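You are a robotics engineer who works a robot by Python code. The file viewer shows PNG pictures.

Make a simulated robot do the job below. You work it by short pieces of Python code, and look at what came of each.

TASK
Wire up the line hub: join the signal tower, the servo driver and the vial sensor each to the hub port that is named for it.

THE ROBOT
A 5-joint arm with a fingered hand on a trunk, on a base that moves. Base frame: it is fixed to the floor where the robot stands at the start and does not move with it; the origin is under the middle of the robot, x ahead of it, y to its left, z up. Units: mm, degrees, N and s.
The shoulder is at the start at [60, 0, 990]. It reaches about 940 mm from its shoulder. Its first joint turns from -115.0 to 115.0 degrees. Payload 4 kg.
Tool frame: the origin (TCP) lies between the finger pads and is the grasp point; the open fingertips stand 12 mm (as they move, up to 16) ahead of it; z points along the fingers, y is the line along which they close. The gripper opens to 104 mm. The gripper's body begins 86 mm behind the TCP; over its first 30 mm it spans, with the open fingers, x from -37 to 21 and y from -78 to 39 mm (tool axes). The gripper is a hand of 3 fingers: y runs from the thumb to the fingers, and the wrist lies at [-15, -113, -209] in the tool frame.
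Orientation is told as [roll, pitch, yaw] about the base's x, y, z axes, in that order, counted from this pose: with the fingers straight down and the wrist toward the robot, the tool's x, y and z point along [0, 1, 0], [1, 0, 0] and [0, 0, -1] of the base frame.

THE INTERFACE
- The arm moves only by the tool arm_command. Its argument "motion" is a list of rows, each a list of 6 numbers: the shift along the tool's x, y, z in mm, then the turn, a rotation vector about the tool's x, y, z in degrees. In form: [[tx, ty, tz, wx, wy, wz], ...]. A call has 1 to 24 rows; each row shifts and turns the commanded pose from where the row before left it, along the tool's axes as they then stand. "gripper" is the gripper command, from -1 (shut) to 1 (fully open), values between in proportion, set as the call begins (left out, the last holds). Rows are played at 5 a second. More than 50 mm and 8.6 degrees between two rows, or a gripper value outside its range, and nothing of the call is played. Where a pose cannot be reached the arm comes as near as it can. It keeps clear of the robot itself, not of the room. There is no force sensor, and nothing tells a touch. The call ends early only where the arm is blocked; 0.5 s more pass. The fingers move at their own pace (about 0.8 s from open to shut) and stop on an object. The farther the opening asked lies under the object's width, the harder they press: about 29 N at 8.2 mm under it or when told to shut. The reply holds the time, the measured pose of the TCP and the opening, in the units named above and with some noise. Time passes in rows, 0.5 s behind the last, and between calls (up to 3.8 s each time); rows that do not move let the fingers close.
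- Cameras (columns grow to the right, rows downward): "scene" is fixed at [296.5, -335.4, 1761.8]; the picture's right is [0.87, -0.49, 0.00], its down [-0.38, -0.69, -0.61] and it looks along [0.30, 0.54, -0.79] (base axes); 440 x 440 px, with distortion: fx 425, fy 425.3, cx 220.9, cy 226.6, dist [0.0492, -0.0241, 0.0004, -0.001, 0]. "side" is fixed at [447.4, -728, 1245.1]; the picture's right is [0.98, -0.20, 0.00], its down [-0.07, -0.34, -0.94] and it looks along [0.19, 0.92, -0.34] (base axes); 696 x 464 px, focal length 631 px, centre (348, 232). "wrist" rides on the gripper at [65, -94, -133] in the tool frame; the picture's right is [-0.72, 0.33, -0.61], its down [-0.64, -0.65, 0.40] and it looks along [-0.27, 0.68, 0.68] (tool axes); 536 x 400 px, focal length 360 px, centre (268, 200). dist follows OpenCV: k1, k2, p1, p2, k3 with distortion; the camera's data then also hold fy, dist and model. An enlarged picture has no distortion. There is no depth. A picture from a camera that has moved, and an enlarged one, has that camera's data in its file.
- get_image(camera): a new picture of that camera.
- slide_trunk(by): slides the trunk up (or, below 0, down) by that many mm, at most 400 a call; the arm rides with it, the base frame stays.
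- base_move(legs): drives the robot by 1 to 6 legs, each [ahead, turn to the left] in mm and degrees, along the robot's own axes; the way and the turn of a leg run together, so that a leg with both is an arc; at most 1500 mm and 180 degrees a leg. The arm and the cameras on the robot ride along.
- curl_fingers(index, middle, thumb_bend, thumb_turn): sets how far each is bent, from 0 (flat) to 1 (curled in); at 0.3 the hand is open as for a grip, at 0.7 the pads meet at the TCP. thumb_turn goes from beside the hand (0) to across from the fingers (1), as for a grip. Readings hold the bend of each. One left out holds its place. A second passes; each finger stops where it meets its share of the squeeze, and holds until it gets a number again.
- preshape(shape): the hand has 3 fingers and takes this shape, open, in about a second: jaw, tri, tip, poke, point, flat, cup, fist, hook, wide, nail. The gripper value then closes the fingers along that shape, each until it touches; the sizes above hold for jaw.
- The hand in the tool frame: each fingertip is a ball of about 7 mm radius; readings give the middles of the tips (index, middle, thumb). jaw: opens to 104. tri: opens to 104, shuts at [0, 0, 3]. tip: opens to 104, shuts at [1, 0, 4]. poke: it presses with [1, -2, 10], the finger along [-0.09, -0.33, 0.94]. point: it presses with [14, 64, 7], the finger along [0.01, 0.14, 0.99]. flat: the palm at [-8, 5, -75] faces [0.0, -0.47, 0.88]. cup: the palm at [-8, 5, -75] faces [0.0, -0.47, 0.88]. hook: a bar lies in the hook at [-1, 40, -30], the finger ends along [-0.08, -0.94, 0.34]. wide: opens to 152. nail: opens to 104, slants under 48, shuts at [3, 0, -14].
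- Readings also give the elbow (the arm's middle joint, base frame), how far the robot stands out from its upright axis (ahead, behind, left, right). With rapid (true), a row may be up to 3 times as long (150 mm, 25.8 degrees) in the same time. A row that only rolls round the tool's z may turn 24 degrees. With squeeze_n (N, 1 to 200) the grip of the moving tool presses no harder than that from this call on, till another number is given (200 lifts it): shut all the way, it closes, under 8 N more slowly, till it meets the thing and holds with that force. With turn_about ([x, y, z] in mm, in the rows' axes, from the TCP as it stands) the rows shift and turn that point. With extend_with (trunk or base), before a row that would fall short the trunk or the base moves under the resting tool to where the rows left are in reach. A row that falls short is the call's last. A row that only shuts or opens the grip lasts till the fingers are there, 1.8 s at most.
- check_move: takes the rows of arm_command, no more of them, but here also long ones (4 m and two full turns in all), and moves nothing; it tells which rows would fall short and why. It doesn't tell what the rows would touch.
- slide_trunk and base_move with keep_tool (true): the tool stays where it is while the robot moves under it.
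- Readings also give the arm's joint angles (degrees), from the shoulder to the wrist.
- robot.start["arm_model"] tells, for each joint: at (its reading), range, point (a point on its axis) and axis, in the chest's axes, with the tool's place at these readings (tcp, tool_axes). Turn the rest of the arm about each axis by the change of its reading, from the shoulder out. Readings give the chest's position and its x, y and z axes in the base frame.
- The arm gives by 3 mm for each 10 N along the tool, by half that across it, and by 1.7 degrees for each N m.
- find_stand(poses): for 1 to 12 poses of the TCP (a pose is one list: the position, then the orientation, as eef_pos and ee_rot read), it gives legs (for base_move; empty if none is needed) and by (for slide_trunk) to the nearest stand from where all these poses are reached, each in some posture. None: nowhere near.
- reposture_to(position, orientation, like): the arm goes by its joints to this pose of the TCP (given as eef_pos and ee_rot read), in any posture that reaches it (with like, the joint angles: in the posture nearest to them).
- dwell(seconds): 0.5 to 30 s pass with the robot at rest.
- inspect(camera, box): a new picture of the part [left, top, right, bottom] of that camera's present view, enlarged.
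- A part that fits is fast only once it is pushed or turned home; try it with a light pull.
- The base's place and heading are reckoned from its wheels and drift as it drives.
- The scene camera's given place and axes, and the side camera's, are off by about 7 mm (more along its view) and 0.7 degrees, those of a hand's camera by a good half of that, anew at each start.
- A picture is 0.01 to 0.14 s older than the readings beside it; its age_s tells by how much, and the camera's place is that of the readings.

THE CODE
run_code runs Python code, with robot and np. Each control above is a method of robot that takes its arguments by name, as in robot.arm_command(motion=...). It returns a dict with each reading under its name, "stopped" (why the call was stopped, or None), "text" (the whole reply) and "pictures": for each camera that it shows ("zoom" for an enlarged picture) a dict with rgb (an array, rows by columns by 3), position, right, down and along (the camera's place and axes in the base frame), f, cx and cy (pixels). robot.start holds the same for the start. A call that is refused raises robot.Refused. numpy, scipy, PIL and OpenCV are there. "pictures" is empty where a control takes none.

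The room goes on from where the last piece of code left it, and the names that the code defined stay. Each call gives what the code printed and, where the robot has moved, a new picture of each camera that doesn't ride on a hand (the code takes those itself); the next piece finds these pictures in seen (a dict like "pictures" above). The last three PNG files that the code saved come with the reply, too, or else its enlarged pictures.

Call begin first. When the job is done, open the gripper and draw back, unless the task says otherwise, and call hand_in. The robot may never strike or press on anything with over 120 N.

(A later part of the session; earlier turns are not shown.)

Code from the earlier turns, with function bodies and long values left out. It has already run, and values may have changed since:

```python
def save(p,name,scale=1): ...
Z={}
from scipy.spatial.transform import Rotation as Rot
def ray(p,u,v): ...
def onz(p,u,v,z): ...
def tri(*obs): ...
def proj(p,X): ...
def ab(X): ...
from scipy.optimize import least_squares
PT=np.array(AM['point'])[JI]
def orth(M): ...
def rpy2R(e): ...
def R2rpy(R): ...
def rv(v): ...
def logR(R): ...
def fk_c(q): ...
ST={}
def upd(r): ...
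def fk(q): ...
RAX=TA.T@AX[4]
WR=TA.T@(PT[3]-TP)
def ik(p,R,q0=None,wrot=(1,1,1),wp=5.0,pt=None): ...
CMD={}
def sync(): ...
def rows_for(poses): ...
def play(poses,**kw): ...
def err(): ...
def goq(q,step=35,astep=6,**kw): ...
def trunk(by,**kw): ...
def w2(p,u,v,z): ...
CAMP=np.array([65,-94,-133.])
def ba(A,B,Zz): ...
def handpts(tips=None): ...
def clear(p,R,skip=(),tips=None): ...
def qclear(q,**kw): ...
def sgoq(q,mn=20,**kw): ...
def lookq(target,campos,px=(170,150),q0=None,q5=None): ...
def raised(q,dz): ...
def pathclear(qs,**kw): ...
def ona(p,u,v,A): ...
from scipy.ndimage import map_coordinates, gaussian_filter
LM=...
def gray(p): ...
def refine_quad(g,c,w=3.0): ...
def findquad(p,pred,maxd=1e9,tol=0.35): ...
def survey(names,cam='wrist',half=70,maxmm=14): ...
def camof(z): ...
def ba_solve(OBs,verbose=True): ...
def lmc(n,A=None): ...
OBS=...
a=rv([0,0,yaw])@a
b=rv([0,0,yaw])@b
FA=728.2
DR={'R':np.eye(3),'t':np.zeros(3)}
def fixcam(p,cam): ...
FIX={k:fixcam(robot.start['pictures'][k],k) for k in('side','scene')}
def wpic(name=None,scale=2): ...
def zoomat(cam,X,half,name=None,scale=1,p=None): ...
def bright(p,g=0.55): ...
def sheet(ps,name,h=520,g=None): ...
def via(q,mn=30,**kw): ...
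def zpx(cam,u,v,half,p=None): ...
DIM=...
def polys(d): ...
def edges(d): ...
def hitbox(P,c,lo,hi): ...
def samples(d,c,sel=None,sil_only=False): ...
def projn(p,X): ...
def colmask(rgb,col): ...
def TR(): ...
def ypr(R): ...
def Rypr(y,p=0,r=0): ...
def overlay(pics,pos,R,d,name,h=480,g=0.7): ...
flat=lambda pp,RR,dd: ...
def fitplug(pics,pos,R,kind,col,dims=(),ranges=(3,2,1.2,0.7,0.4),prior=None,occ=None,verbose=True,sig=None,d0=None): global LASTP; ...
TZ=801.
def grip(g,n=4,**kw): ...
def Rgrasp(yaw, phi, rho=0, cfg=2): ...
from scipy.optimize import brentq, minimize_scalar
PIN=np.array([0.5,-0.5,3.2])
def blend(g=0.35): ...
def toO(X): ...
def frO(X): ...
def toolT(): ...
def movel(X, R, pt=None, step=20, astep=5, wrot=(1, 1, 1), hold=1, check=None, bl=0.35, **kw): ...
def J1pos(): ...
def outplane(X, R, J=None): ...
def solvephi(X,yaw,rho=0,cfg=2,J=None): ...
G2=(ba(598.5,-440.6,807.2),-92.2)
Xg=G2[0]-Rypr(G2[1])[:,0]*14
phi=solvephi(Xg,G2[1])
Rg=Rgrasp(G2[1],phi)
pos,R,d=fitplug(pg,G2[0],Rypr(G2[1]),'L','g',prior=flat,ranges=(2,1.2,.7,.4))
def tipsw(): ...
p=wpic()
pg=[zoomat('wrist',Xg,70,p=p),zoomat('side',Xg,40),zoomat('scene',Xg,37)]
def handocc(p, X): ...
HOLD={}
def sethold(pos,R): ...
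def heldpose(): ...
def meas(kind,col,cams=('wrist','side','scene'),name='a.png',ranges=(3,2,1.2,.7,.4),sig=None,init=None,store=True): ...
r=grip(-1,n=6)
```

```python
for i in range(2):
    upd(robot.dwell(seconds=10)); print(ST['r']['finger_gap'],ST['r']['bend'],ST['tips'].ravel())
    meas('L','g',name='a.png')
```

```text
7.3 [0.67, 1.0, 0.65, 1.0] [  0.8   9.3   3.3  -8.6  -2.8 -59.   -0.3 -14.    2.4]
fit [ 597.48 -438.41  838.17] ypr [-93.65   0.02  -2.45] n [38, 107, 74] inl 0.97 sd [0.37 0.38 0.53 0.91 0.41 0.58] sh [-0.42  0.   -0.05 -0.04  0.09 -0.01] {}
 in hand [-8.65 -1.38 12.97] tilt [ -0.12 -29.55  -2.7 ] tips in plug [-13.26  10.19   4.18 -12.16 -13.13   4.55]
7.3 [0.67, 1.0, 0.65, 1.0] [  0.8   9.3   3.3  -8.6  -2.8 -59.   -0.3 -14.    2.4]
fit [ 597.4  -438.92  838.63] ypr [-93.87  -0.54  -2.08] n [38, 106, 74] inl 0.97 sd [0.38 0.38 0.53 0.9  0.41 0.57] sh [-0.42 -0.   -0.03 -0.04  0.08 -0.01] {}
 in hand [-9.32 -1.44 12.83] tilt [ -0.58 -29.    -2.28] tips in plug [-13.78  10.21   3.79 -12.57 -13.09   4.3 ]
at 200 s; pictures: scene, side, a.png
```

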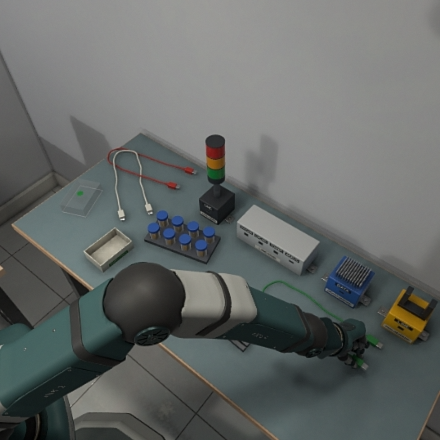

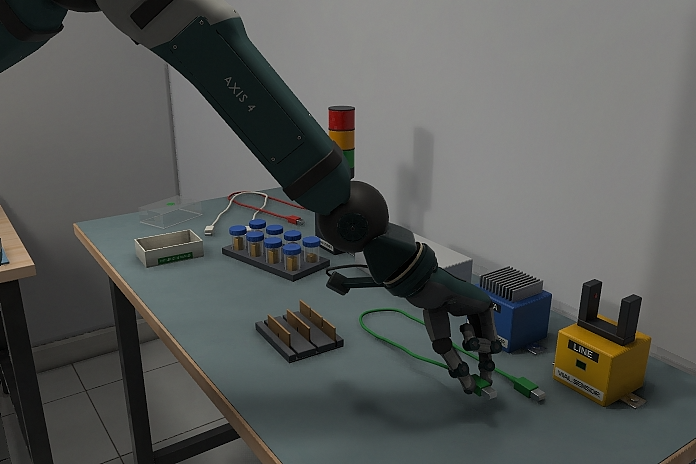

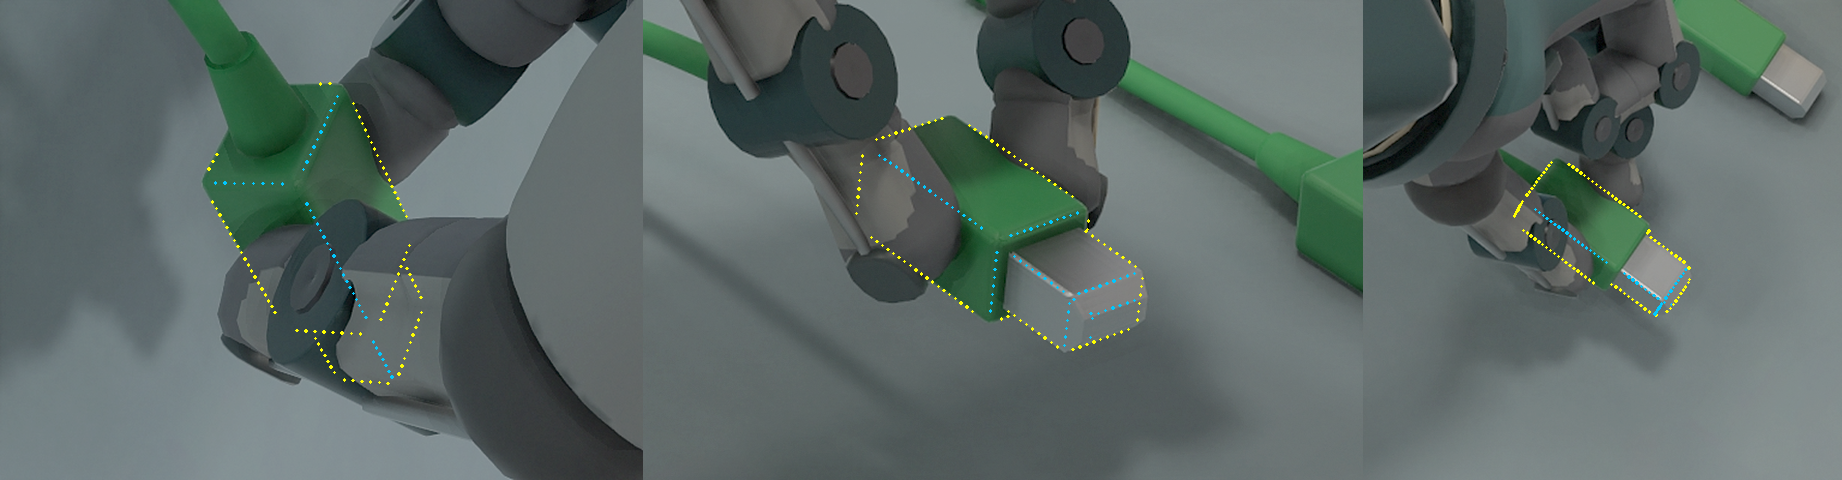

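```python
s1=fixcam(Z['s1'],'scene'); d3=fixcam(Z['d3'],'side'); s2=fixcam(Z['s2'],'scene')
caps=[((186,284),(175,224)),((231,301),(238,245)),((278,317),(304,268)),((325,335),(373,295)),((211,247),(247,201)),((255,263),(309,221)),((301,278),(376,243)),((348,294),(445,266))]
for s_,d_ in caps:
    X,e=tri((s1,*s_),(d3,*d_)); print(ab(X),e)
print('rack',[ab(onz(s1,u,v,TZ+12)) for u,v in [(159,320),(342,388),(383,314)]])
def sc(u,v,z=TZ): return ab(onz(FIX['scene'],u,v,z))
print('tray',[sc(u,v,TZ+8) for u,v in [(209,322),(232,299),(266,325),(244,350)]])
print('box',[sc(u,v,TZ+30) for u,v in [(83,250),(114,227),(132,239),(101,264)]])
print('table',[sc(u,v) for u,v in [(13,226),(280,440),(140,131),(420,440),(440,385)]])
def plen(p,pts,z=TZ+2):
    X=np.array([ab(onz(p,u,v,z)) for u,v in pts]); print(X[:,:2].round().tolist(),np.linalg.norm(np.diff(X,axis=0),axis=1).sum())
plen(s1,[(228,158),(185,146),(150,135),(105,120),(72,105),(57,91),(54,73),(66,60),(88,55),(115,61),(145,72),(190,90),(235,104),(280,114)])
plen(s1,[(89,236),(81,200),(76,170),(79,145),(74,115),(69,90),(77,70),(100,61),(128,65),(141,82),(149,110),(148,150),(156,185),(169,218)])
plen(s2,[(272,225),(235,203),(195,177),(165,157),(135,130),(105,112),(75,97),(50,101),(33,116),(34,138),(55,162),(100,190),(135,223),(180,251),(230,285)])
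z=zoomat('scene',ba(680,90,840),37,'a.png',2)
z=zoomat('scene',ba(520,-160,815),37,'b.png',2)
```

```text
[586.16 175.95 853.63] [0.5, 0.5]
[597.58 129.3  853.92] [0.0, 0.0]
[610.18  83.58 853.51] [0.4, 0.4]
[622.07  38.   851.65] [0.3, 0.3]
[633.13 188.66 853.33] [0.5, 0.5]
[644.46 142.45 853.46] [0.2, 0.2]
[657.79  97.25 852.5 ] [0.3, 0.3]
[670.03  51.14 852.16] [0.6, 0.6]
rack [array([559.48, 192.56, 813.  ]), array([606.82,   7.24, 813.  ]), array([695.12,  30.09, 813.  ])]
tray [array([ 479.69, -104.66,  809.  ]), array([ 563.12, -110.48,  809.  ]), array([ 558.14, -217.02,  809.  ]), array([ 475.93, -212.39,  809.  ])]
box [array([425.68, 284.4 , 831.  ]), array([529.74, 277.65, 831.  ]), array([531.22, 208.12, 831.  ]), array([425.05, 212.87, 831.  ])]
table [array([367.81, 530.24, 801.  ]), array([ 372.84, -379.99,  801.  ]), array([890.85, 545.9 , 801.  ]), array([ 549.39, -599.76,  801.  ]), array([ 681.21, -590.9 ,  801.  ])]
[[762.0, 293.0], [747.0, 342.0], [735.0, 383.0], [722.0, 439.0], [716.0, 485.0], [721.0, 515.0], [739.0, 540.0], [762.0, 545.0], [783.0, 532.0], [795.0, 500.0], [803.0, 459.0], [813.0, 398.0], [827.0, 343.0], [846.0, 294.0]] 554.5078114592786
[[596.0, 330.0], [624.0, 372.0], [651.0, 408.0], [678.0, 433.0], [706.0, 471.0], [730.0, 505.0], [758.0, 523.0], [785.0, 513.0], [800.0, 483.0], [789.0, 451.0], [762.0, 412.0], [718.0, 369.0], [687.0, 326.0], [663.0, 283.0]] 561.7935349477077
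[[683.0, -419.0], [682.0, -378.0], [682.0, -331.0], [683.0, -295.0], [692.0, -253.0], [691.0, -215.0], [686.0, -179.0], [665.0, -160.0], [638.0, -156.0], [616.0, -173.0], [606.0, -206.0], [609.0, -261.0], [600.0, -309.0], [602.0, -359.0], [602.0, -415.0]] 568.2889489585573
at 200 s; pictures: a.png, b.png
```

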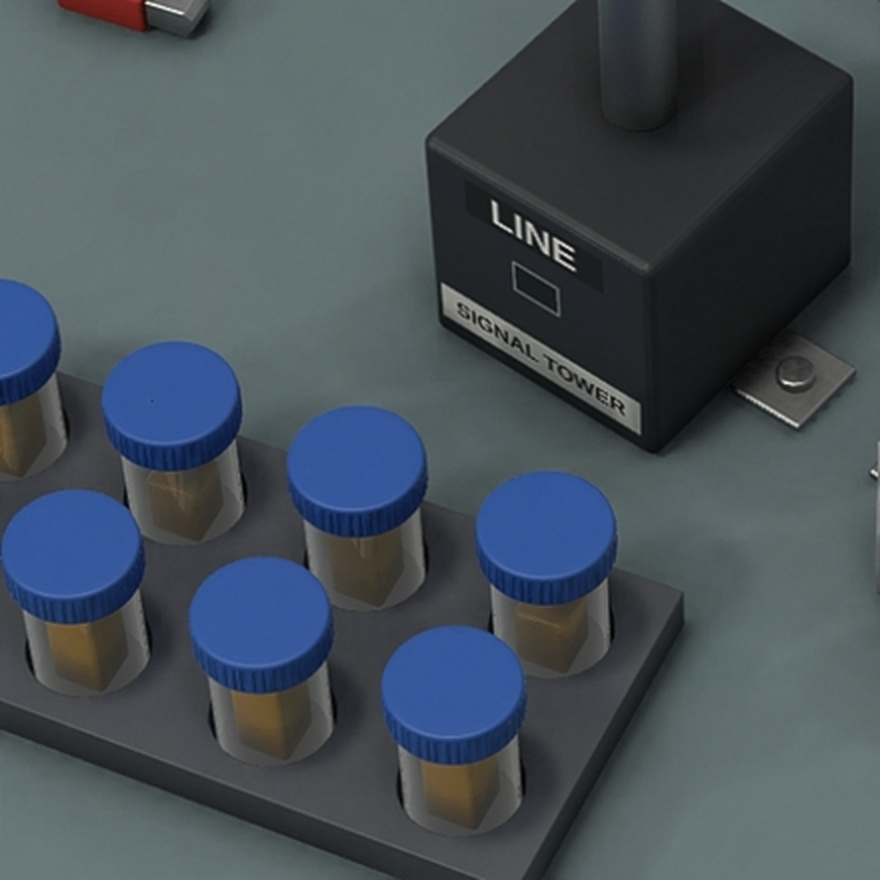

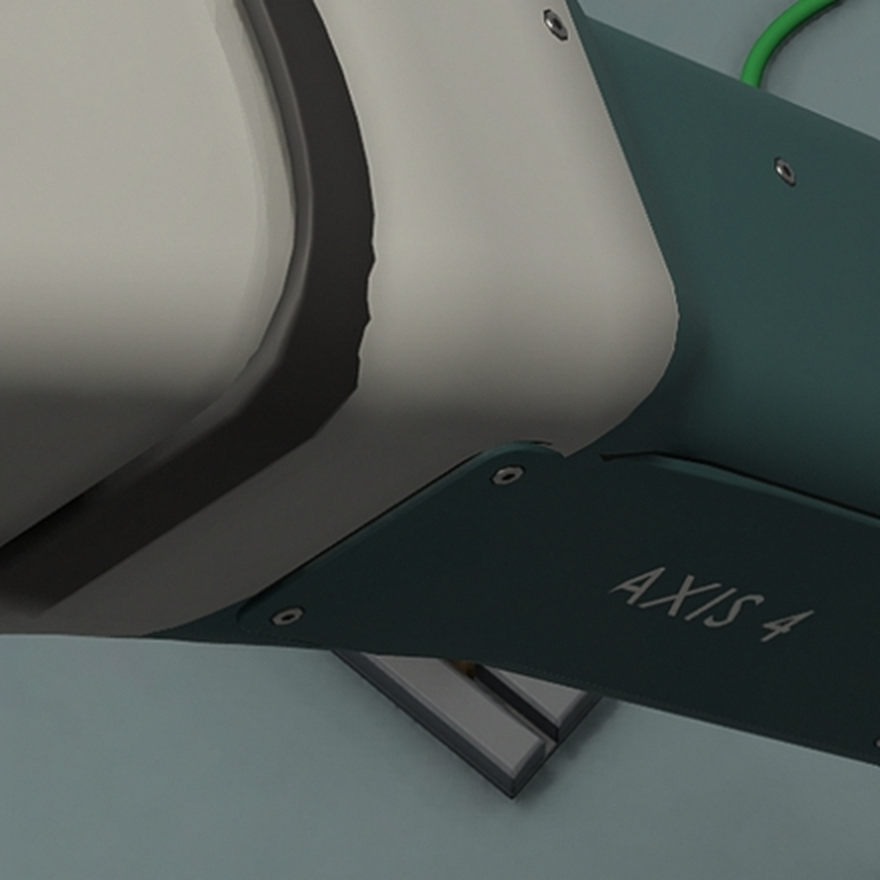

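```python
OBS.update({'hub':(728,815,-210,4,872),'rack':(559,696,7,216,854),'tray':(475,564,-218,-104,845),'box':(423,533,206,286,833),'table':(367,890,-595,540,TZ)})
def basepose():
    x,y,h=ST['base']; X=ab(frO(np.array([x,y,0.]))); d=DR['R'].T@np.array([np.cos(np.radians(h)),np.sin(np.radians(h)),0]); return np.array([X[0],X[1],np.degrees(np.arctan2(d@b,d@a))])
BOX={'tabletop':(367,890,-595,540),'legR':(410,860,-572,-525),'legL':(410,860,465,510),'ltable':(-600,272,458,1100),'rtable':(-1500,-455,-1450,-920),'wall':(885,2000,-3000,3000),'rwall':(-3000,3000,-3000,-1455)}
def simlegs(legs,tool=None,start=None):
    P=basepose() if start is None else np.array(start,float); mn={k:1e9 for k in BOX}; js=[];rs=[]
    for d,t in legs:
        for i in range(30):
            h=np.radians(P[2]+t/60); P=P+[d/30*np.cos(h),d/30*np.sin(h),t/30]
            for k,(a0,a1,b0,b1) in BOX.items(): mn[k]=min(mn[k],np.hypot(max(a0-P[0],P[0]-a1,0),max(b0-P[1],P[1]-b1,0)))
            if tool is not None:
                J=P[:2]+60*np.array([np.cos(np.radians(P[2])),np.sin(np.radians(P[2]))]); v=np.array(tool[:2])-J
                js.append((np.degrees(np.arctan2(v[1],v[0]))-P[2]+180)%360-180); rs.append(np.linalg.norm(v))
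    print('end',P,'min dist',{k:int(v) for k,v in mn.items() if v<450},'' if tool is None else 'J1 %.0f..%.0f R %.0f..%.0f'%(min(js),max(js),min(rs),max(rs)))
    return P
def upright(yaw):
    # roll axis vertical, fingers' side (tool y) heading 'yaw' in the table frame
    return rv([0,0,yaw])@TR()@rpy2R([0,37.0006,0])
def drive(legs,**kw):
    r=upd(robot.base_move(legs=[[float(x),float(y)] for x,y in legs],**kw)); sync()
    print('stopped',r['stopped'],[l for l in r['text'].split('\n') if not any(l.startswith(k) for k in('t:','eef','ee_','finger','shape','bend','joint','elbow','trunk','robot x','stands','chest'))],'base',basepose(),'q',ST['q'],'tool',ab(toolT()[0])); return r
def standfor(X,Rp,Rad):
    # line of J1 places from which the held plug can take pose (X,Rp)
    Rt=Rp@HOLD['R'].T; p=X-Rt@HOLD['p']; w=p+Rt@WR; h=Rt@RAX; h[2]=0; h/=np.linalg.norm(h)
    J=w-h*Rad; print('gamma %.1f'%np.degrees(np.arctan2(h@b,h@a)),'J1',ab(J)[:2],'wrist',ab(w)); return ab(J)[:2]
def port(n): return ba(FA,LM['p'+n][0],841.13)
for Rad in(400,450,500): standfor(port('sensor')-a*7,Rypr(0),Rad)
print(basepose())
simlegs([(0,-67.5),(600,0),(400*np.radians(80),80)],tool=(510,-520))
movel(ba(590,-440,890),Rg,check=(10,()))
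print(movel(ba(510,-505,930),upright(10),check=(20,())),ST['q'])
h=basepose()[2]
drive([(0,-90-h),(450,0)],keep_tool=True)
```

```text
gamma 59.9 J1 [ 421.57 -936.48] wrist [ 622.05 -590.35 1034.03]
gamma 59.9 J1 [ 396.51 -979.75] wrist [ 622.05 -590.35 1034.03]
gamma 59.9 J1 [  371.45 -1023.02] wrist [ 622.05 -590.35 1034.03]
[  0.45   1.33 -22.5 ]
end [ 331.09 -992.61  -10.  ] min dist {'tabletop': 366, 'legR': 409} J1 -23..105 R 498..687
[-0.29 -0.72  0.07] [ 22.   76.   14.   89.1 -54.7]
stopped None ['cut short: leg 1'] base [  0.99   0.56 -60.2 ] q [-17.8  74.7  16.5  87.8 -51.7] tool [ 509.45 -510.82  932.1 ]
at 211 s; pictures: scene, side
```

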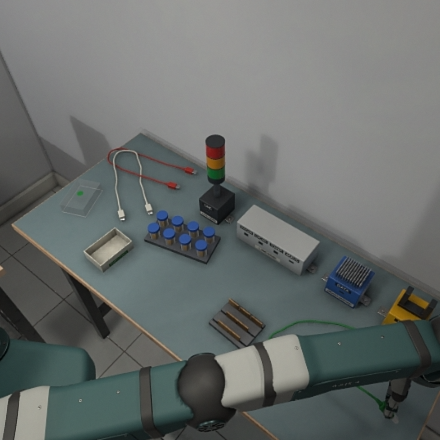

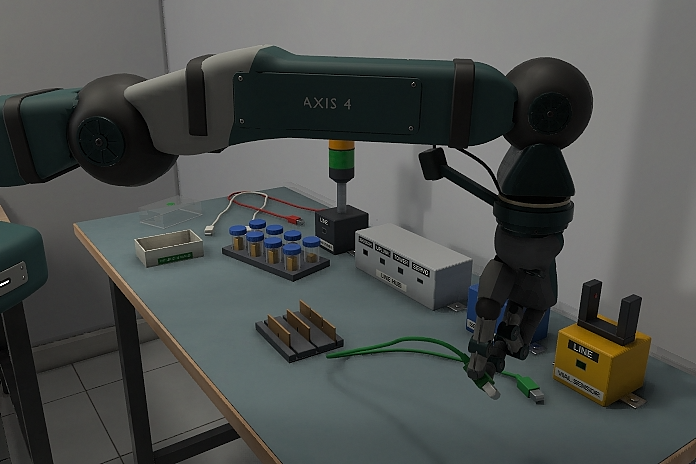

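```python
zoomat('scene',ba(560,-250,815),60,'a.png',2)
r=trunk(90,keep_tool=True); print(r['stopped'],ST['q'],ab(toolT()[0]))
p,R=toolT()
movel(ba(485,-495,932),upright(25),pt=np.zeros(3),check=(20,()))
h=basepose()[2]
drive([(0,-90-h)],keep_tool=True)
print(ST['r']['text'])
```

```text
None [-17.8  77.7  25.7  75.7 -51.7] [ 508.56 -512.18  932.2 ]
stopped None [] base [  1.2   3.4 -89.3] q [-50.2  70.6  39.8  69.7 -64.8] tool [ 485.91 -491.44  932.4 ]
t: 221.6
eef_pos: [637.9, -265.9, 932.4]
ee_rot: [0.0, 37.0, 48.3]
finger_gap: 7.2
shape: tip
bend: [0.67, 1.0, 0.65, 1.0]
fingertips: [[0.8, 9.3, 3.3], [-8.6, -2.8, -59.0], [1.6, -14.6, 2.8]]
joint angles: [-50.2, 70.6, 0.0, 39.8, 0.0, 69.7, -64.8]
elbow: [338.9, -149.6, 1254.7]
trunk travel left (down, up): [-691.0, 299.0]
robot x, y, heading: [-0.2, 3.6, -66.6]
stands out: [548.0, 286.0, 575.0, 326.0]
chest position: [-0.0, 0.4, 1177.8]
chest axes: [[0.3936, -0.9193, 0.0], [0.9193, 0.3936, -0.0003], [0.0003, 0.0001, 1.0]]
at 222 s; pictures: scene, side, a.png
```

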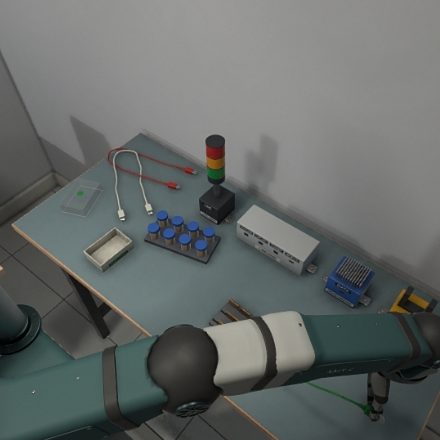

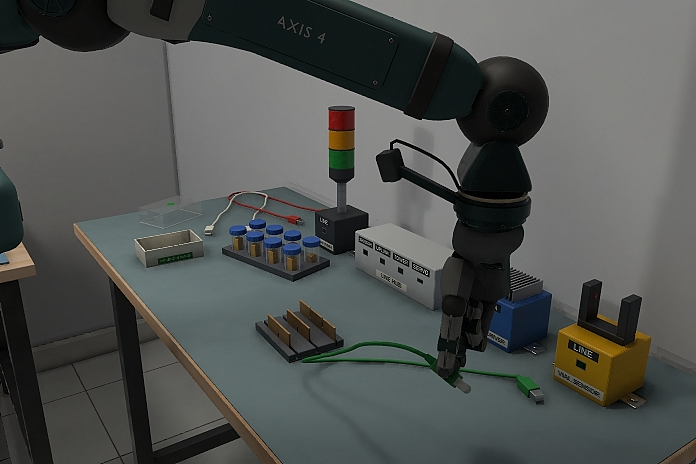

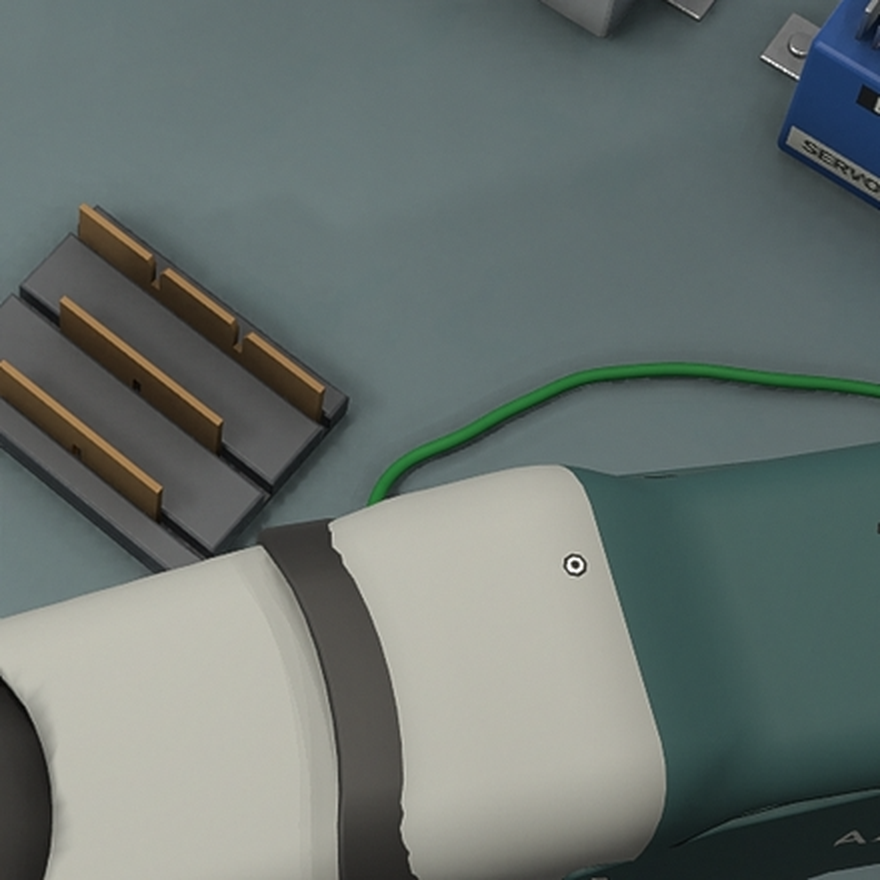

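```python
drive([(300,-90-basepose()[2])],keep_tool=True)
movel(ba(520,-530,925),upright(45),pt=np.zeros(3),check=(20,()))
P=basepose(); legs=[(P[1]+590,-90-P[2]),(410*np.radians(45),45)]
simlegs(legs,tool=(520,-530))
drive(legs,keep_tool=True)
```

```text
stopped None [] base [   4.82 -294.57  -90.4 ] q [-76.4  44.5  90.8  44.7 -39.2] tool [ 487.56 -488.01  932.6 ]
end [ 123.92 -879.92  -45.  ] min dist {'tabletop': 362, 'legR': 406} J1 73..103 R 516..542
stopped None [] base [ 120.04 -885.48  -44.4 ] q [-91.4  49.3  83.1  47.7   1.4] tool [ 517.07 -526.04  924.6 ]
at 244 s; pictures: scene, side
```

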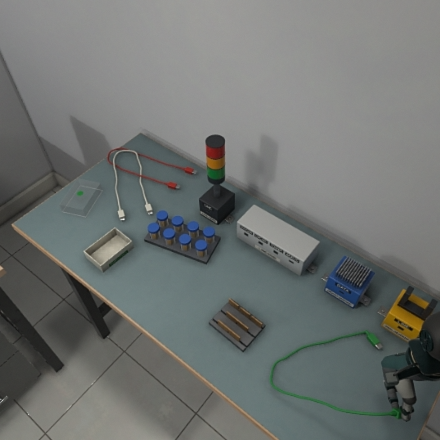

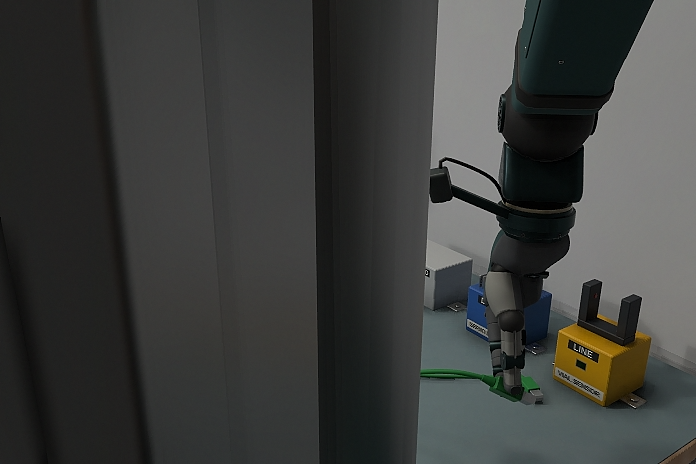

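```python
legs=[(410*np.radians(33),33)]; simlegs(legs,tool=(520,-530)); drive(legs,keep_tool=True)
def plugto(X,Rp,**kw):
    # bring the held plug's front-face centre to X with orientation Rp (room frame)
    return movel(X,Rp@HOLD['R'].T,pt=HOLD['p'],**kw)
e=plugto(ba(640,-480,900),Rypr(0),check=(15,())); print(e,ST['q'],err())
p=wpic('a.png')
for n in('psensor','pservo'): print(n,proj(p,lmc(n).mean(0))*2)
meas('L','g',name='b.png',ranges=(6,4,2,1.2,.7,.4),sig=[1,8,8],store=False)
```

```text
end [ 325.87 -994.45  -11.4 ] min dist {'tabletop': 381, 'legR': 427} J1 86..92 R 495..533
stopped None [] base [ 324.1  -994.45  -11.3 ] q [-82.8  43.1  95.3  41.8  25.8] tool [ 516.14 -527.49  924.  ]
[0.05 3.39 3.33] [-77.8  41.9 114.4 -23.7 -36.9] (array([-0.5,  0.5,  1.2]), array([ 0.1, -0.2,  0.1]))
psensor [467.3  721.89]
pservo [576.07 460.71]
fit [ 636.35 -485.55  904.87] ypr [-20.59  -5.3   10.92] n [33, 44, 10] inl 0.98 sd [1.11 1.94 1.61 1.88 1.64 1.36] sh [ 0.02  0.04 -3.68  0.23  1.25 -0.03] {}
at 254 s; pictures: scene, side, a.png, b.png
```

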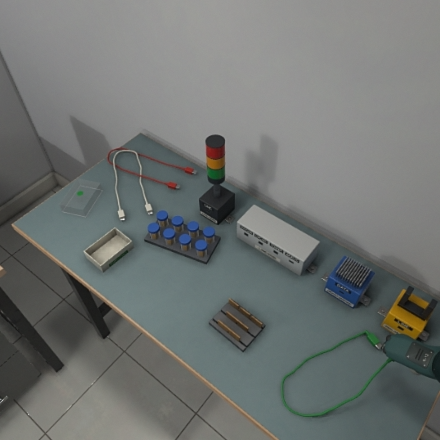

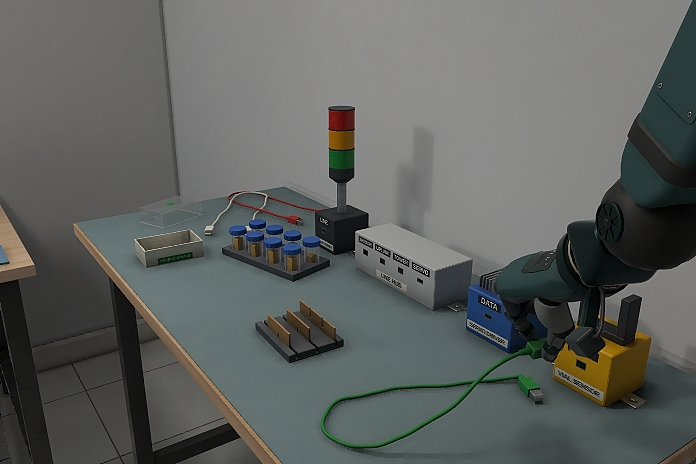

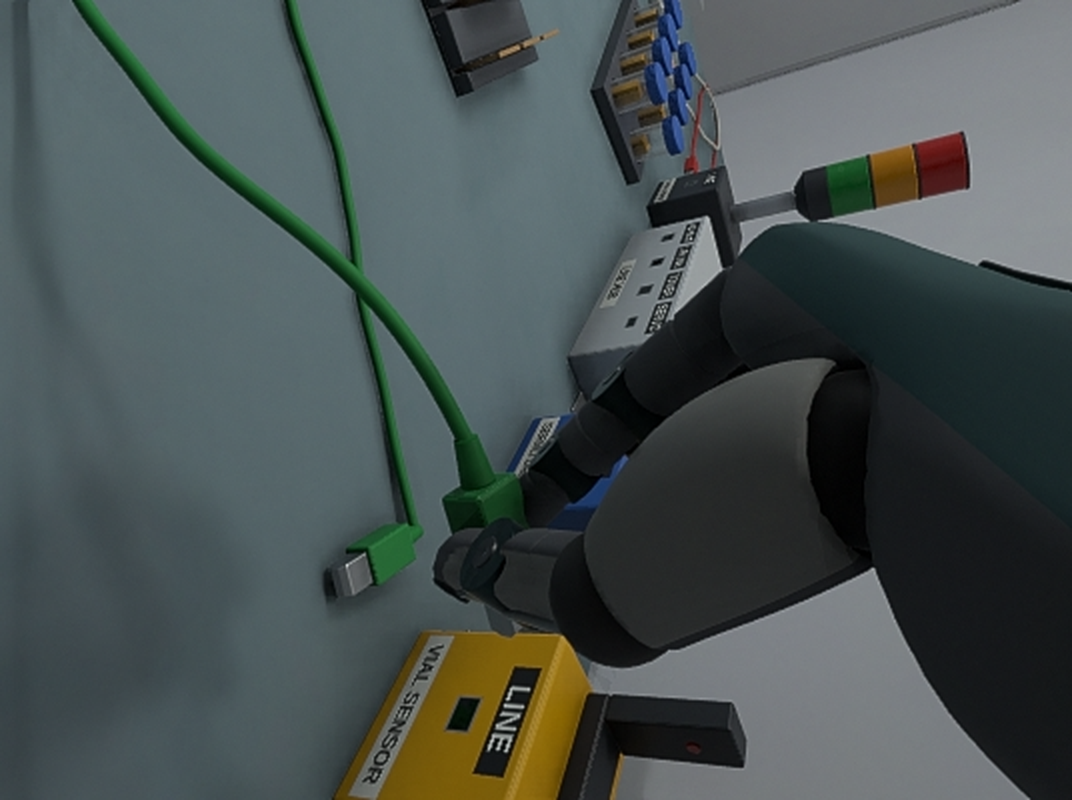

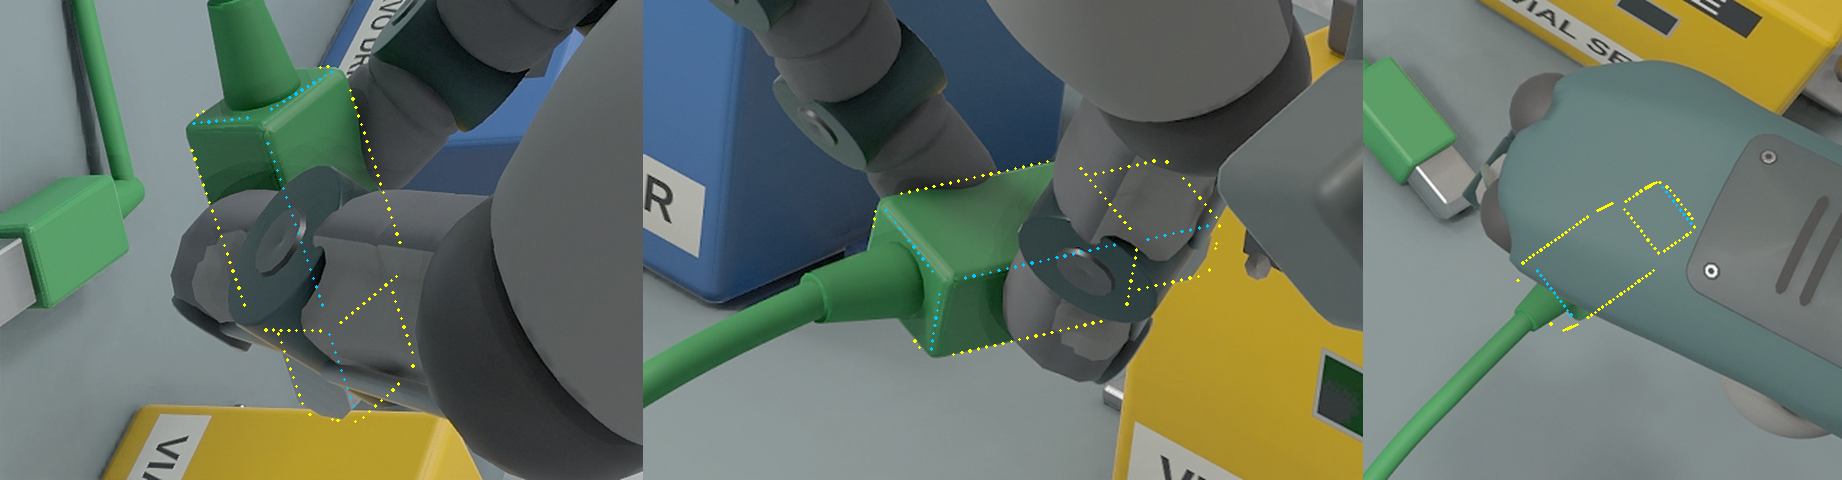

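```python
print(ST['r']['finger_gap'],ST['r']['bend'],ST['tips'])
def locate(names=None,half=60,maxmm=14,p=None,verbose=True,yawfree=True):
    # update DR (room -> odometry frame) from the hand camera's view of the landmarks
    p=wpic() if p is None else p; H,Wd=p['rgb'].shape[:2]; obs=[]
    for n in (names or list(LM)):
        X=lmc(n); u,v=proj(p,X.mean(0))
        if not(10<u<Wd-10 and 10<v<H-10) or (X[0]-p['position'])@p['along']<0 or handocc(p,X).any(): continue
        z=zoomat('wrist',X.mean(0),half,p=p); c=findquad(z,np.array([proj(z,x) for x in X]),maxd=maxmm*z['f']/np.linalg.norm(X[0]-z['position']))
        if c is not None: obs.append((n,z,c,X))
    if not obs: print('no landmarks'); return None
    C=np.mean([o[3].mean(0) for o in obs],0)
    def res(x):
        o=[((projn(z,(X-C)@rv([0,0,x[3]]).T@rv(x[4:7]).T+C+x[:3])+.5-c)/0.5).ravel() for n,z,c,X in obs]
        return np.r_[np.concatenate(o),x[:2]/10,x[2]/0.8,x[3]/(1.5 if yawfree else .1),x[4:7]/0.12]
    s=least_squares(res,np.zeros(7),loss='soft_l1'); x=s.x; Rz=rv([0,0,x[3]])
    t=C+x[:3]*[1,1,0]-Rz@C; DR['t']=DR['R']@t+DR['t']; DR['R']=DR['R']@Rz
    if verbose: print('locate',[o[0] for o in obs],'shift',TR().T@x[:3],'yaw %.2f'%x[3],'res',np.abs(s.fun[:-7]).reshape(-1,8).max(1)*.5)
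    return x
locate()
pos,R=meas('L','g',name='a.png',ranges=(6,4,2,1.2,.7,.4),sig=[1,1,1])
p0,Rt=toolT()
movel(ba(590,-500,830),Rt,check=(10,()))
for sq in(12,6):
    r=grip(-1,n=6,squeeze_n=sq); print(sq,r['finger_gap'],r['bend'],r['fingertips'])
    meas('L','g',name='b.png' if sq==12 else 'c.png',ranges=(5,3,2,1.2,.7,.4),sig=[1,1,1])
```

```text
6.3 [0.67, 1.0, 0.65, 0.98] [[  0.8   9.3   3.3]
 [ -8.6  -2.8 -59. ]
 [  7.2 -13.8   3.2]]
locate ['pSENSOR', 'pUPLINK', 'pTOWER', 'pSERVO', 'lSENSOR', 'lUPLINK', 'lTOWER', 'psensor'] shift [-2.62  0.16  0.31] yaw -0.34 res [0.2  0.21 0.33 0.5  0.23 0.36 0.39 0.06]
fit [ 638.51 -473.78  895.65] ypr [17.   20.71 17.82] n [25, 32, 2] inl 0.95 sd [2.15 1.81 1.69 2.19 5.23 4.26] sh [-0.5  -0.31  0.41 -0.39 -0.09 -0.11] {}
 in hand [-1.65  4.51 16.5 ] tilt [ -1.96 -48.7   15.4 ] tips in plug [-10.49   7.77   5.72 -18.63 -14.76   5.02]
12 9.5 [0.67, 1.0, 0.65, 1.0] [[1.9, 9.6, 4.2], [-8.6, -2.8, -59.0], [1.8, -14.9, 2.9]]
fit [ 601.76 -490.92  816.85] ypr [19.23 18.54  5.25] n [26, 51, 11] inl 0.97 sd [0.99 1.06 1.25 1.3  0.84 0.89] sh [-0.01  0.23 -0.38 -0.07  0.2   0.07] {}
 in hand [-3.54  5.73 21.66] tilt [ 13.44 -44.05  -4.3 ] tips in plug [-15.18   6.25   8.94 -20.44 -17.71   8.62]
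6 10.7 [0.66, 1.0, 0.64, 1.0] [[0.3, 11.0, 4.3], [-8.6, -2.8, -59.0], [1.4, -15.1, 3.0]]
fit [ 612.94 -489.33  817.32] ypr [10.41  3.62  0.44] n [25, 40, 12] inl 0.91 sd [0.83 0.99 1.28 1.46 1.64 1.2 ] sh [-0.02  0.5  -0.89  0.1   0.35 -0.21] {}
 in hand [-13.96   6.05  26.  ] tilt [  5.81 -28.47  -4.88] tips in plug [-22.61   5.4   12.58 -25.78 -20.53  11.25]
at 259 s; pictures: scene, side, a.png, b.png, c.png
```

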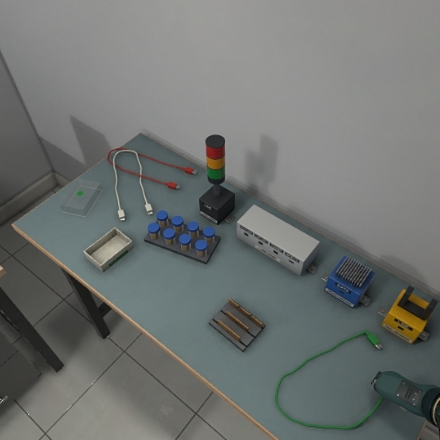

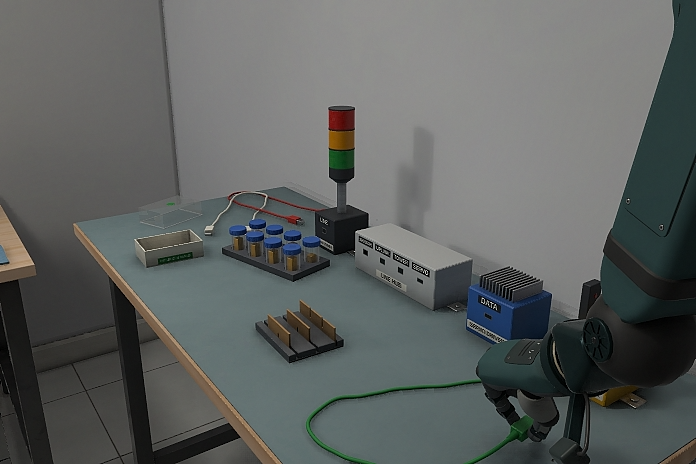

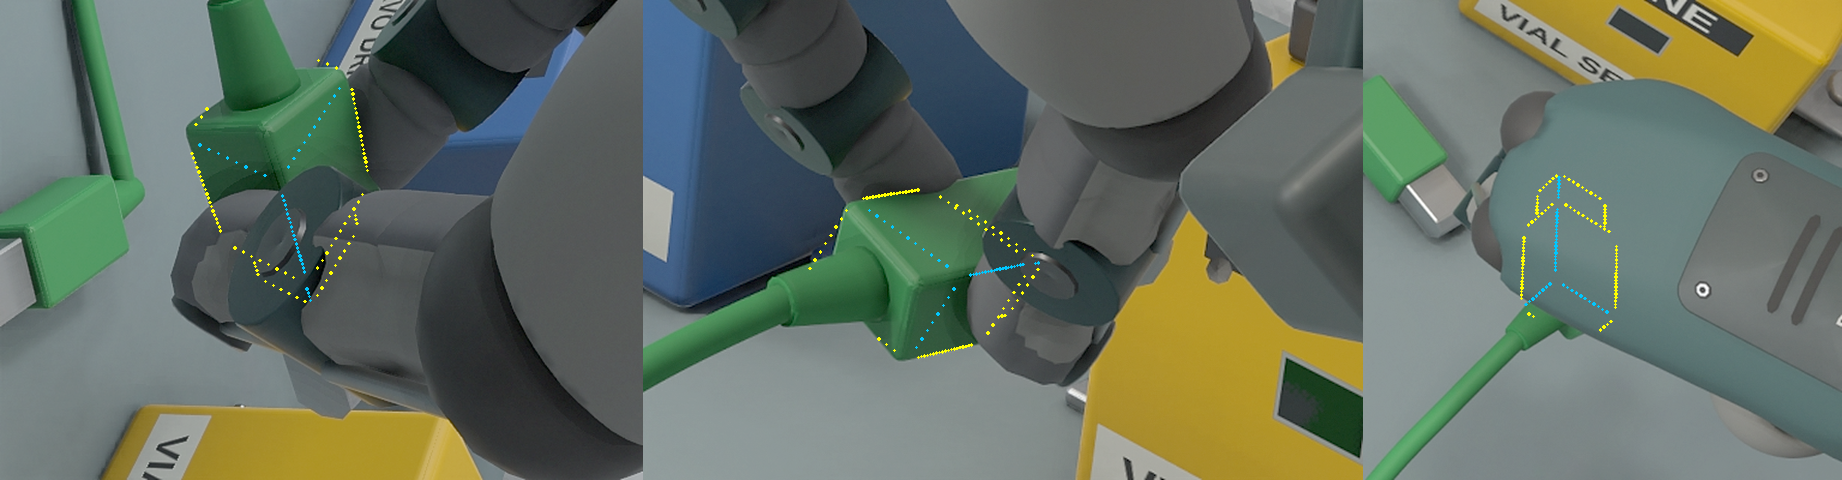

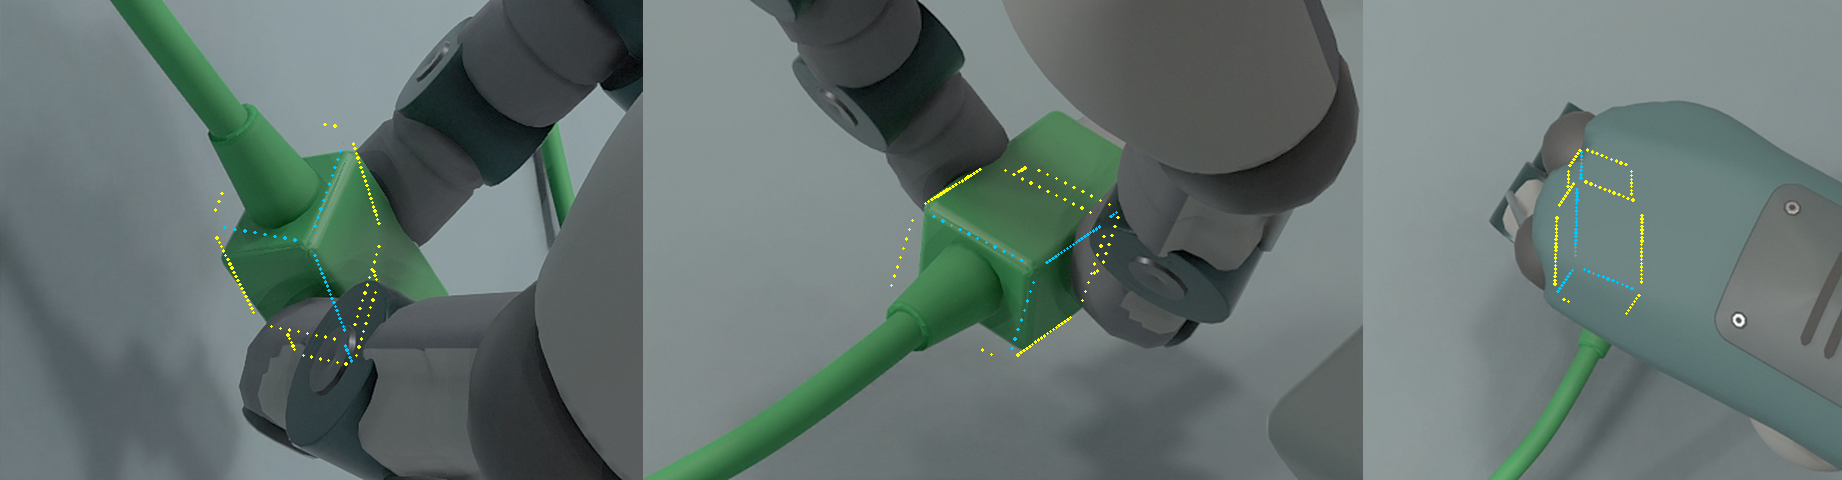

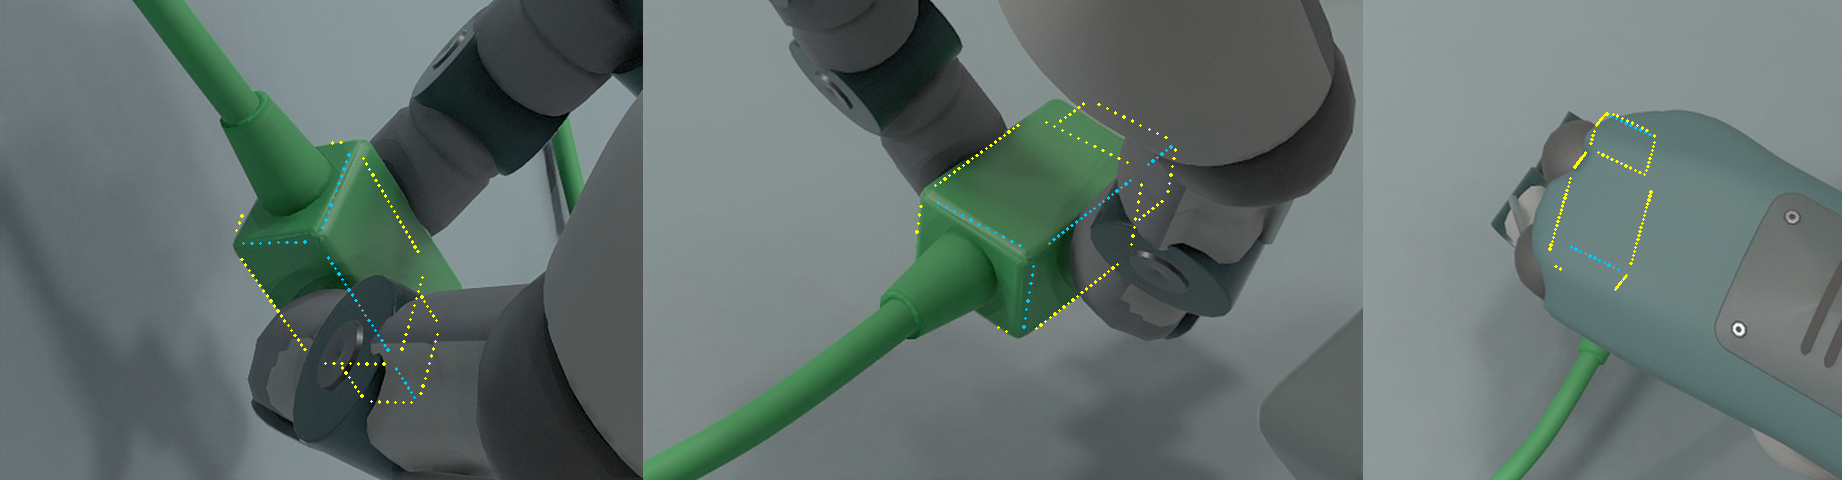

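```python
for k in DIM: DIM[k].update(Lr=12.0,r0=4.4,r1=3.0)
_samples0=samples if '_samples0' not in globals() else _samples0
def samples(d,c,sel=None,sil_only=False):
    out=_samples0(d,c,None if sel is None else {k:v for k,v in sel.items() if k<100},sil_only)
    for j,sg in enumerate((1,-1)):
        ei=100+j
        if sel is not None and ei not in sel: continue
        ss=np.linspace(.1,.92,9) if sel is None else sel[ei][1]
        v=c-np.array([-d['Lb']-6,0,0]); v/=np.linalg.norm(v); n=np.cross([1,0,0],v); sn=np.linalg.norm(n); n=n/sn*sg
        sl=(d['r0']-d['r1'])/d['Lr']; cs=np.clip(sl*v[0]/sn,-.95,.95); n=n*np.sqrt(1-cs**2)+cs*np.array([0,v[1],v[2]])/sn
        P=np.c_[-d['Lb']-ss*d['Lr'],0*ss,0*ss]+(d['r0']+(d['r1']-d['r0'])*ss)[:,None]*n
        if sel is None:
            lo,hi=[-d['Lb'],-d['Wb']/2-.5,-d['Hb']/2-.5],[0,d['Wb']/2+.5,d['Hb']/2+.5]
            m=hitbox(P,c,lo,hi)|hitbox(P,2*P-c,lo,hi); P=P[~m]; ss=ss[~m]
            if len(P)==0: continue
        t=np.array([1.,0,0])+sl*n; out.append((ei,0,True,ss,P,t/np.linalg.norm(t),n))
    return out
def handcaps():
    T=ST['tips']; sh=ST['r']['shape']
    caps=[(T[2],T[2]+[2,-9,-19],7.6),(T[2]+[2,-9,-19],T[2]+[2,-9,-19.1],10.5),(T[2]+[2,-9,-19],T[2]+[5,-21,-48],9.5),(T[2]+[5,-21,-48],np.array([8,-42,-90.]),14),
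          (T[0],T[0]+[1.5,13,-13],7.6),(T[0]+[1.5,13,-13],T[0]+[4,24,-36],9),(T[0]+[4,24,-36],np.array([8,28,-75.]),9),
          (np.array([-5,15,-85.]),np.array([-15,-70,-150.]),24),(np.array([-15,-70,-150.]),WR,45)]
    if T[1][2]>-20: caps+=[(T[1],T[1]+[-1.5,13,-13],7.6),(T[1]+[-1.5,13,-13],T[1]+[-4,24,-36],9),(T[1]+[-4,24,-36],np.array([-17,28,-75.]),9)]
    else: caps+=[(T[1],T[1]+[-2,10,18],7.5),(T[1]+[-2,10,18],np.array([-14,35,-35.]),8),(np.array([-14,35,-35.]),np.array([-17,28,-75.]),9)]
    return caps
def handocc(p,X):
    tp,R=toolT(); c=p['position']; m=np.zeros(len(X),bool); caps=handcaps()
    iswrist=np.linalg.norm(tp+R@CAMP-c)<25
    if iswrist: caps=caps[:7]+caps[9:]
    else: caps=caps+[(CAMP,CAMP+[0,-5,-5],19)]
    D=X-c; Ld=np.linalg.norm(D,axis=1); D=D/Ld[:,None]
    for A,B,r in caps:
        for t in np.linspace(0,1,8):
            s=tp+R@(A+(B-A)*t)-c; al=D@s; m|=(np.linalg.norm(s-al[:,None]*D,axis=1)<r)&(al<Ld+2)
    return m
def coarse(pics,pos,R,kind,col,sp=2.5,sr=10,occ=None,piv=-13):
    d=DIM[kind]; rng=np.random.default_rng(0); pv=np.array([piv,0,0.]); mu=np.zeros(6); sg=np.array([sp]*3+[sr]*3,float); s0=sg.copy(); C0=pos+R@pv
    maps=[]
    for p in pics:
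        rgb=gaussian_filter(np.asarray(p['rgb']).astype(float),(1,1,0))
        maps.append(colmask(rgb,col).astype(float) if col!='w' else np.clip((rgb[...,0]-0.88*rgb[...,2])/25,0,1)*np.clip((rgb.mean(2)-45)/60,0,1))
    L=np.diag(sg)
    for it,bl in enumerate((1.5,1.2,1,.8,.6,.5,.4,.3)):
        Rm=R@rv(mu[3:]); pm=C0+mu[:3]-Rm@pv; X=mu+rng.standard_normal((1200,6))@L.T; X[0]=mu
        Rs=R@Rot.from_rotvec(np.radians(X[:,3:])).as_matrix(); sc=np.zeros(len(X))
        for p,mp in zip(pics,maps):
            c=Rm.T@(p['position']-pm); ppm=p['f']/np.linalg.norm(c); g=gaussian_filter(mp,bl*ppm*.6)
            S=[s for s in samples(d,c,sil_only=True) if s[1]==0]; P=np.concatenate([s[4] for s in S]); N=np.concatenate([np.tile(s[6],(len(s[4]),1)) for s in S])
            ok=np.ones(len(P),bool) if occ is None else ~occ(p,pm+P@Rm.T)
            for sgn in(-1,1):
                Pw=np.einsum('kij,nj->kni',Rs,(P+sgn*bl*N-pv)[ok])+(C0+X[:,:3])[:,None]
                if Pw.shape[1]==0: continue
                uv=projn(p,Pw.reshape(-1,3)); sc-=sgn*map_coordinates(g,[uv[:,1],uv[:,0]],order=1,mode='nearest').reshape(len(X),-1).sum(1)
        sc-=0.5*((X/s0)**2).sum(1)
        E=X[np.argsort(-sc)[:60]]; mu=E.mean(0); L=np.linalg.cholesky(np.cov(E.T)*1.5+np.diag((s0*.03)**2))
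    Rm=R@rv(mu[3:]); return C0+mu[:3]-Rm@pv,Rm
def meas(kind,col,cams=('wrist','side','scene'),name='a.png',ranges=(1.5,1,.6,.4),sig=None,init=None,store=True,sp=2.5,sr=10,prior=None):
    pos,R=heldpose() if init is None else init; cen=pos-R[:,0]*12; pg=[]; sg=[]
    for c in cams:
        if c!='wrist':
            P=np.concatenate([s[4] for s in samples(DIM[kind],R.T@(FIX[c]['position']-pos),sil_only=True)])
            if handocc(FIX[c],pos+P@R.T).mean()>0.8: continue
        dist=np.linalg.norm(cen-(toolT()[0]+toolT()[1]@CAMP))
        pg.append(zoomat(c,cen,{'wrist':float(np.clip(80*165/dist,45,110)),'side':42,'scene':26}[c])); sg.append({'wrist':1,'side':.4,'scene':.4}[c] if sig is None else sig)
    if sr: pos,R=coarse(pg,pos,R,kind,col,sp,sr,occ=handocc)
    pos,R,d=fitplug(pg,pos,R,kind,col,occ=handocc,ranges=ranges,sig=sg,prior=prior)
    if name: overlay(LASTP,pos,R,d,name,g=.6)
    global LASTG; LASTG=pg
    if store:
        sethold(pos,R); print(' in hand',HOLD['p'],'tilt',Rot.from_matrix(np.diag([-1,1,-1])@HOLD['R'].T).as_euler('ZYX',degrees=True),'tips in plug',np.array([HOLD['R'].T@(t-HOLD['p']) for t in ST['tips'][[0,2] if ST['tips'][1][2]<-20 else [0,1,2]]]).ravel())
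    return pos,R
HOLD['p']=np.array([-9.3,-1.4,12.8]); HOLD['R']=Rgrasp(0,29).T@Rypr(0)
pos,R=meas('L','g')
fitplug(LASTG,pos,R,'L','g',dims=('Lr','r0','r1'),occ=handocc,ranges=(1,.6,.4))
```

```text
fit [ 605.18 -499.69  829.57] ypr [ 3.24 -5.07  3.22] n [60, 69] inl 0.97 sd [0.72 1.16 0.98 1.22 0.73 0.59] sh [ 0.35 -1.41  0.22  0.07] {}
 in hand [-11.34  -2.35  10.51] tilt [ -2.42 -19.64  -1.66] tips in plug [-13.72  12.6    2.3  -13.84 -13.56   2.44]
fit [ 607.62 -497.9   827.41] ypr [ 2.85 -5.83  1.69] n [41, 61] inl 0.97 sd [1.04 2.1  1.59 1.54 0.91 0.69] sh [ 0.18 -0.18  0.16  0.2 ] {'Lr': 12.0, 'r0': 4.52, 'r1': 2.96}
at 259 s; pictures: a.png
```

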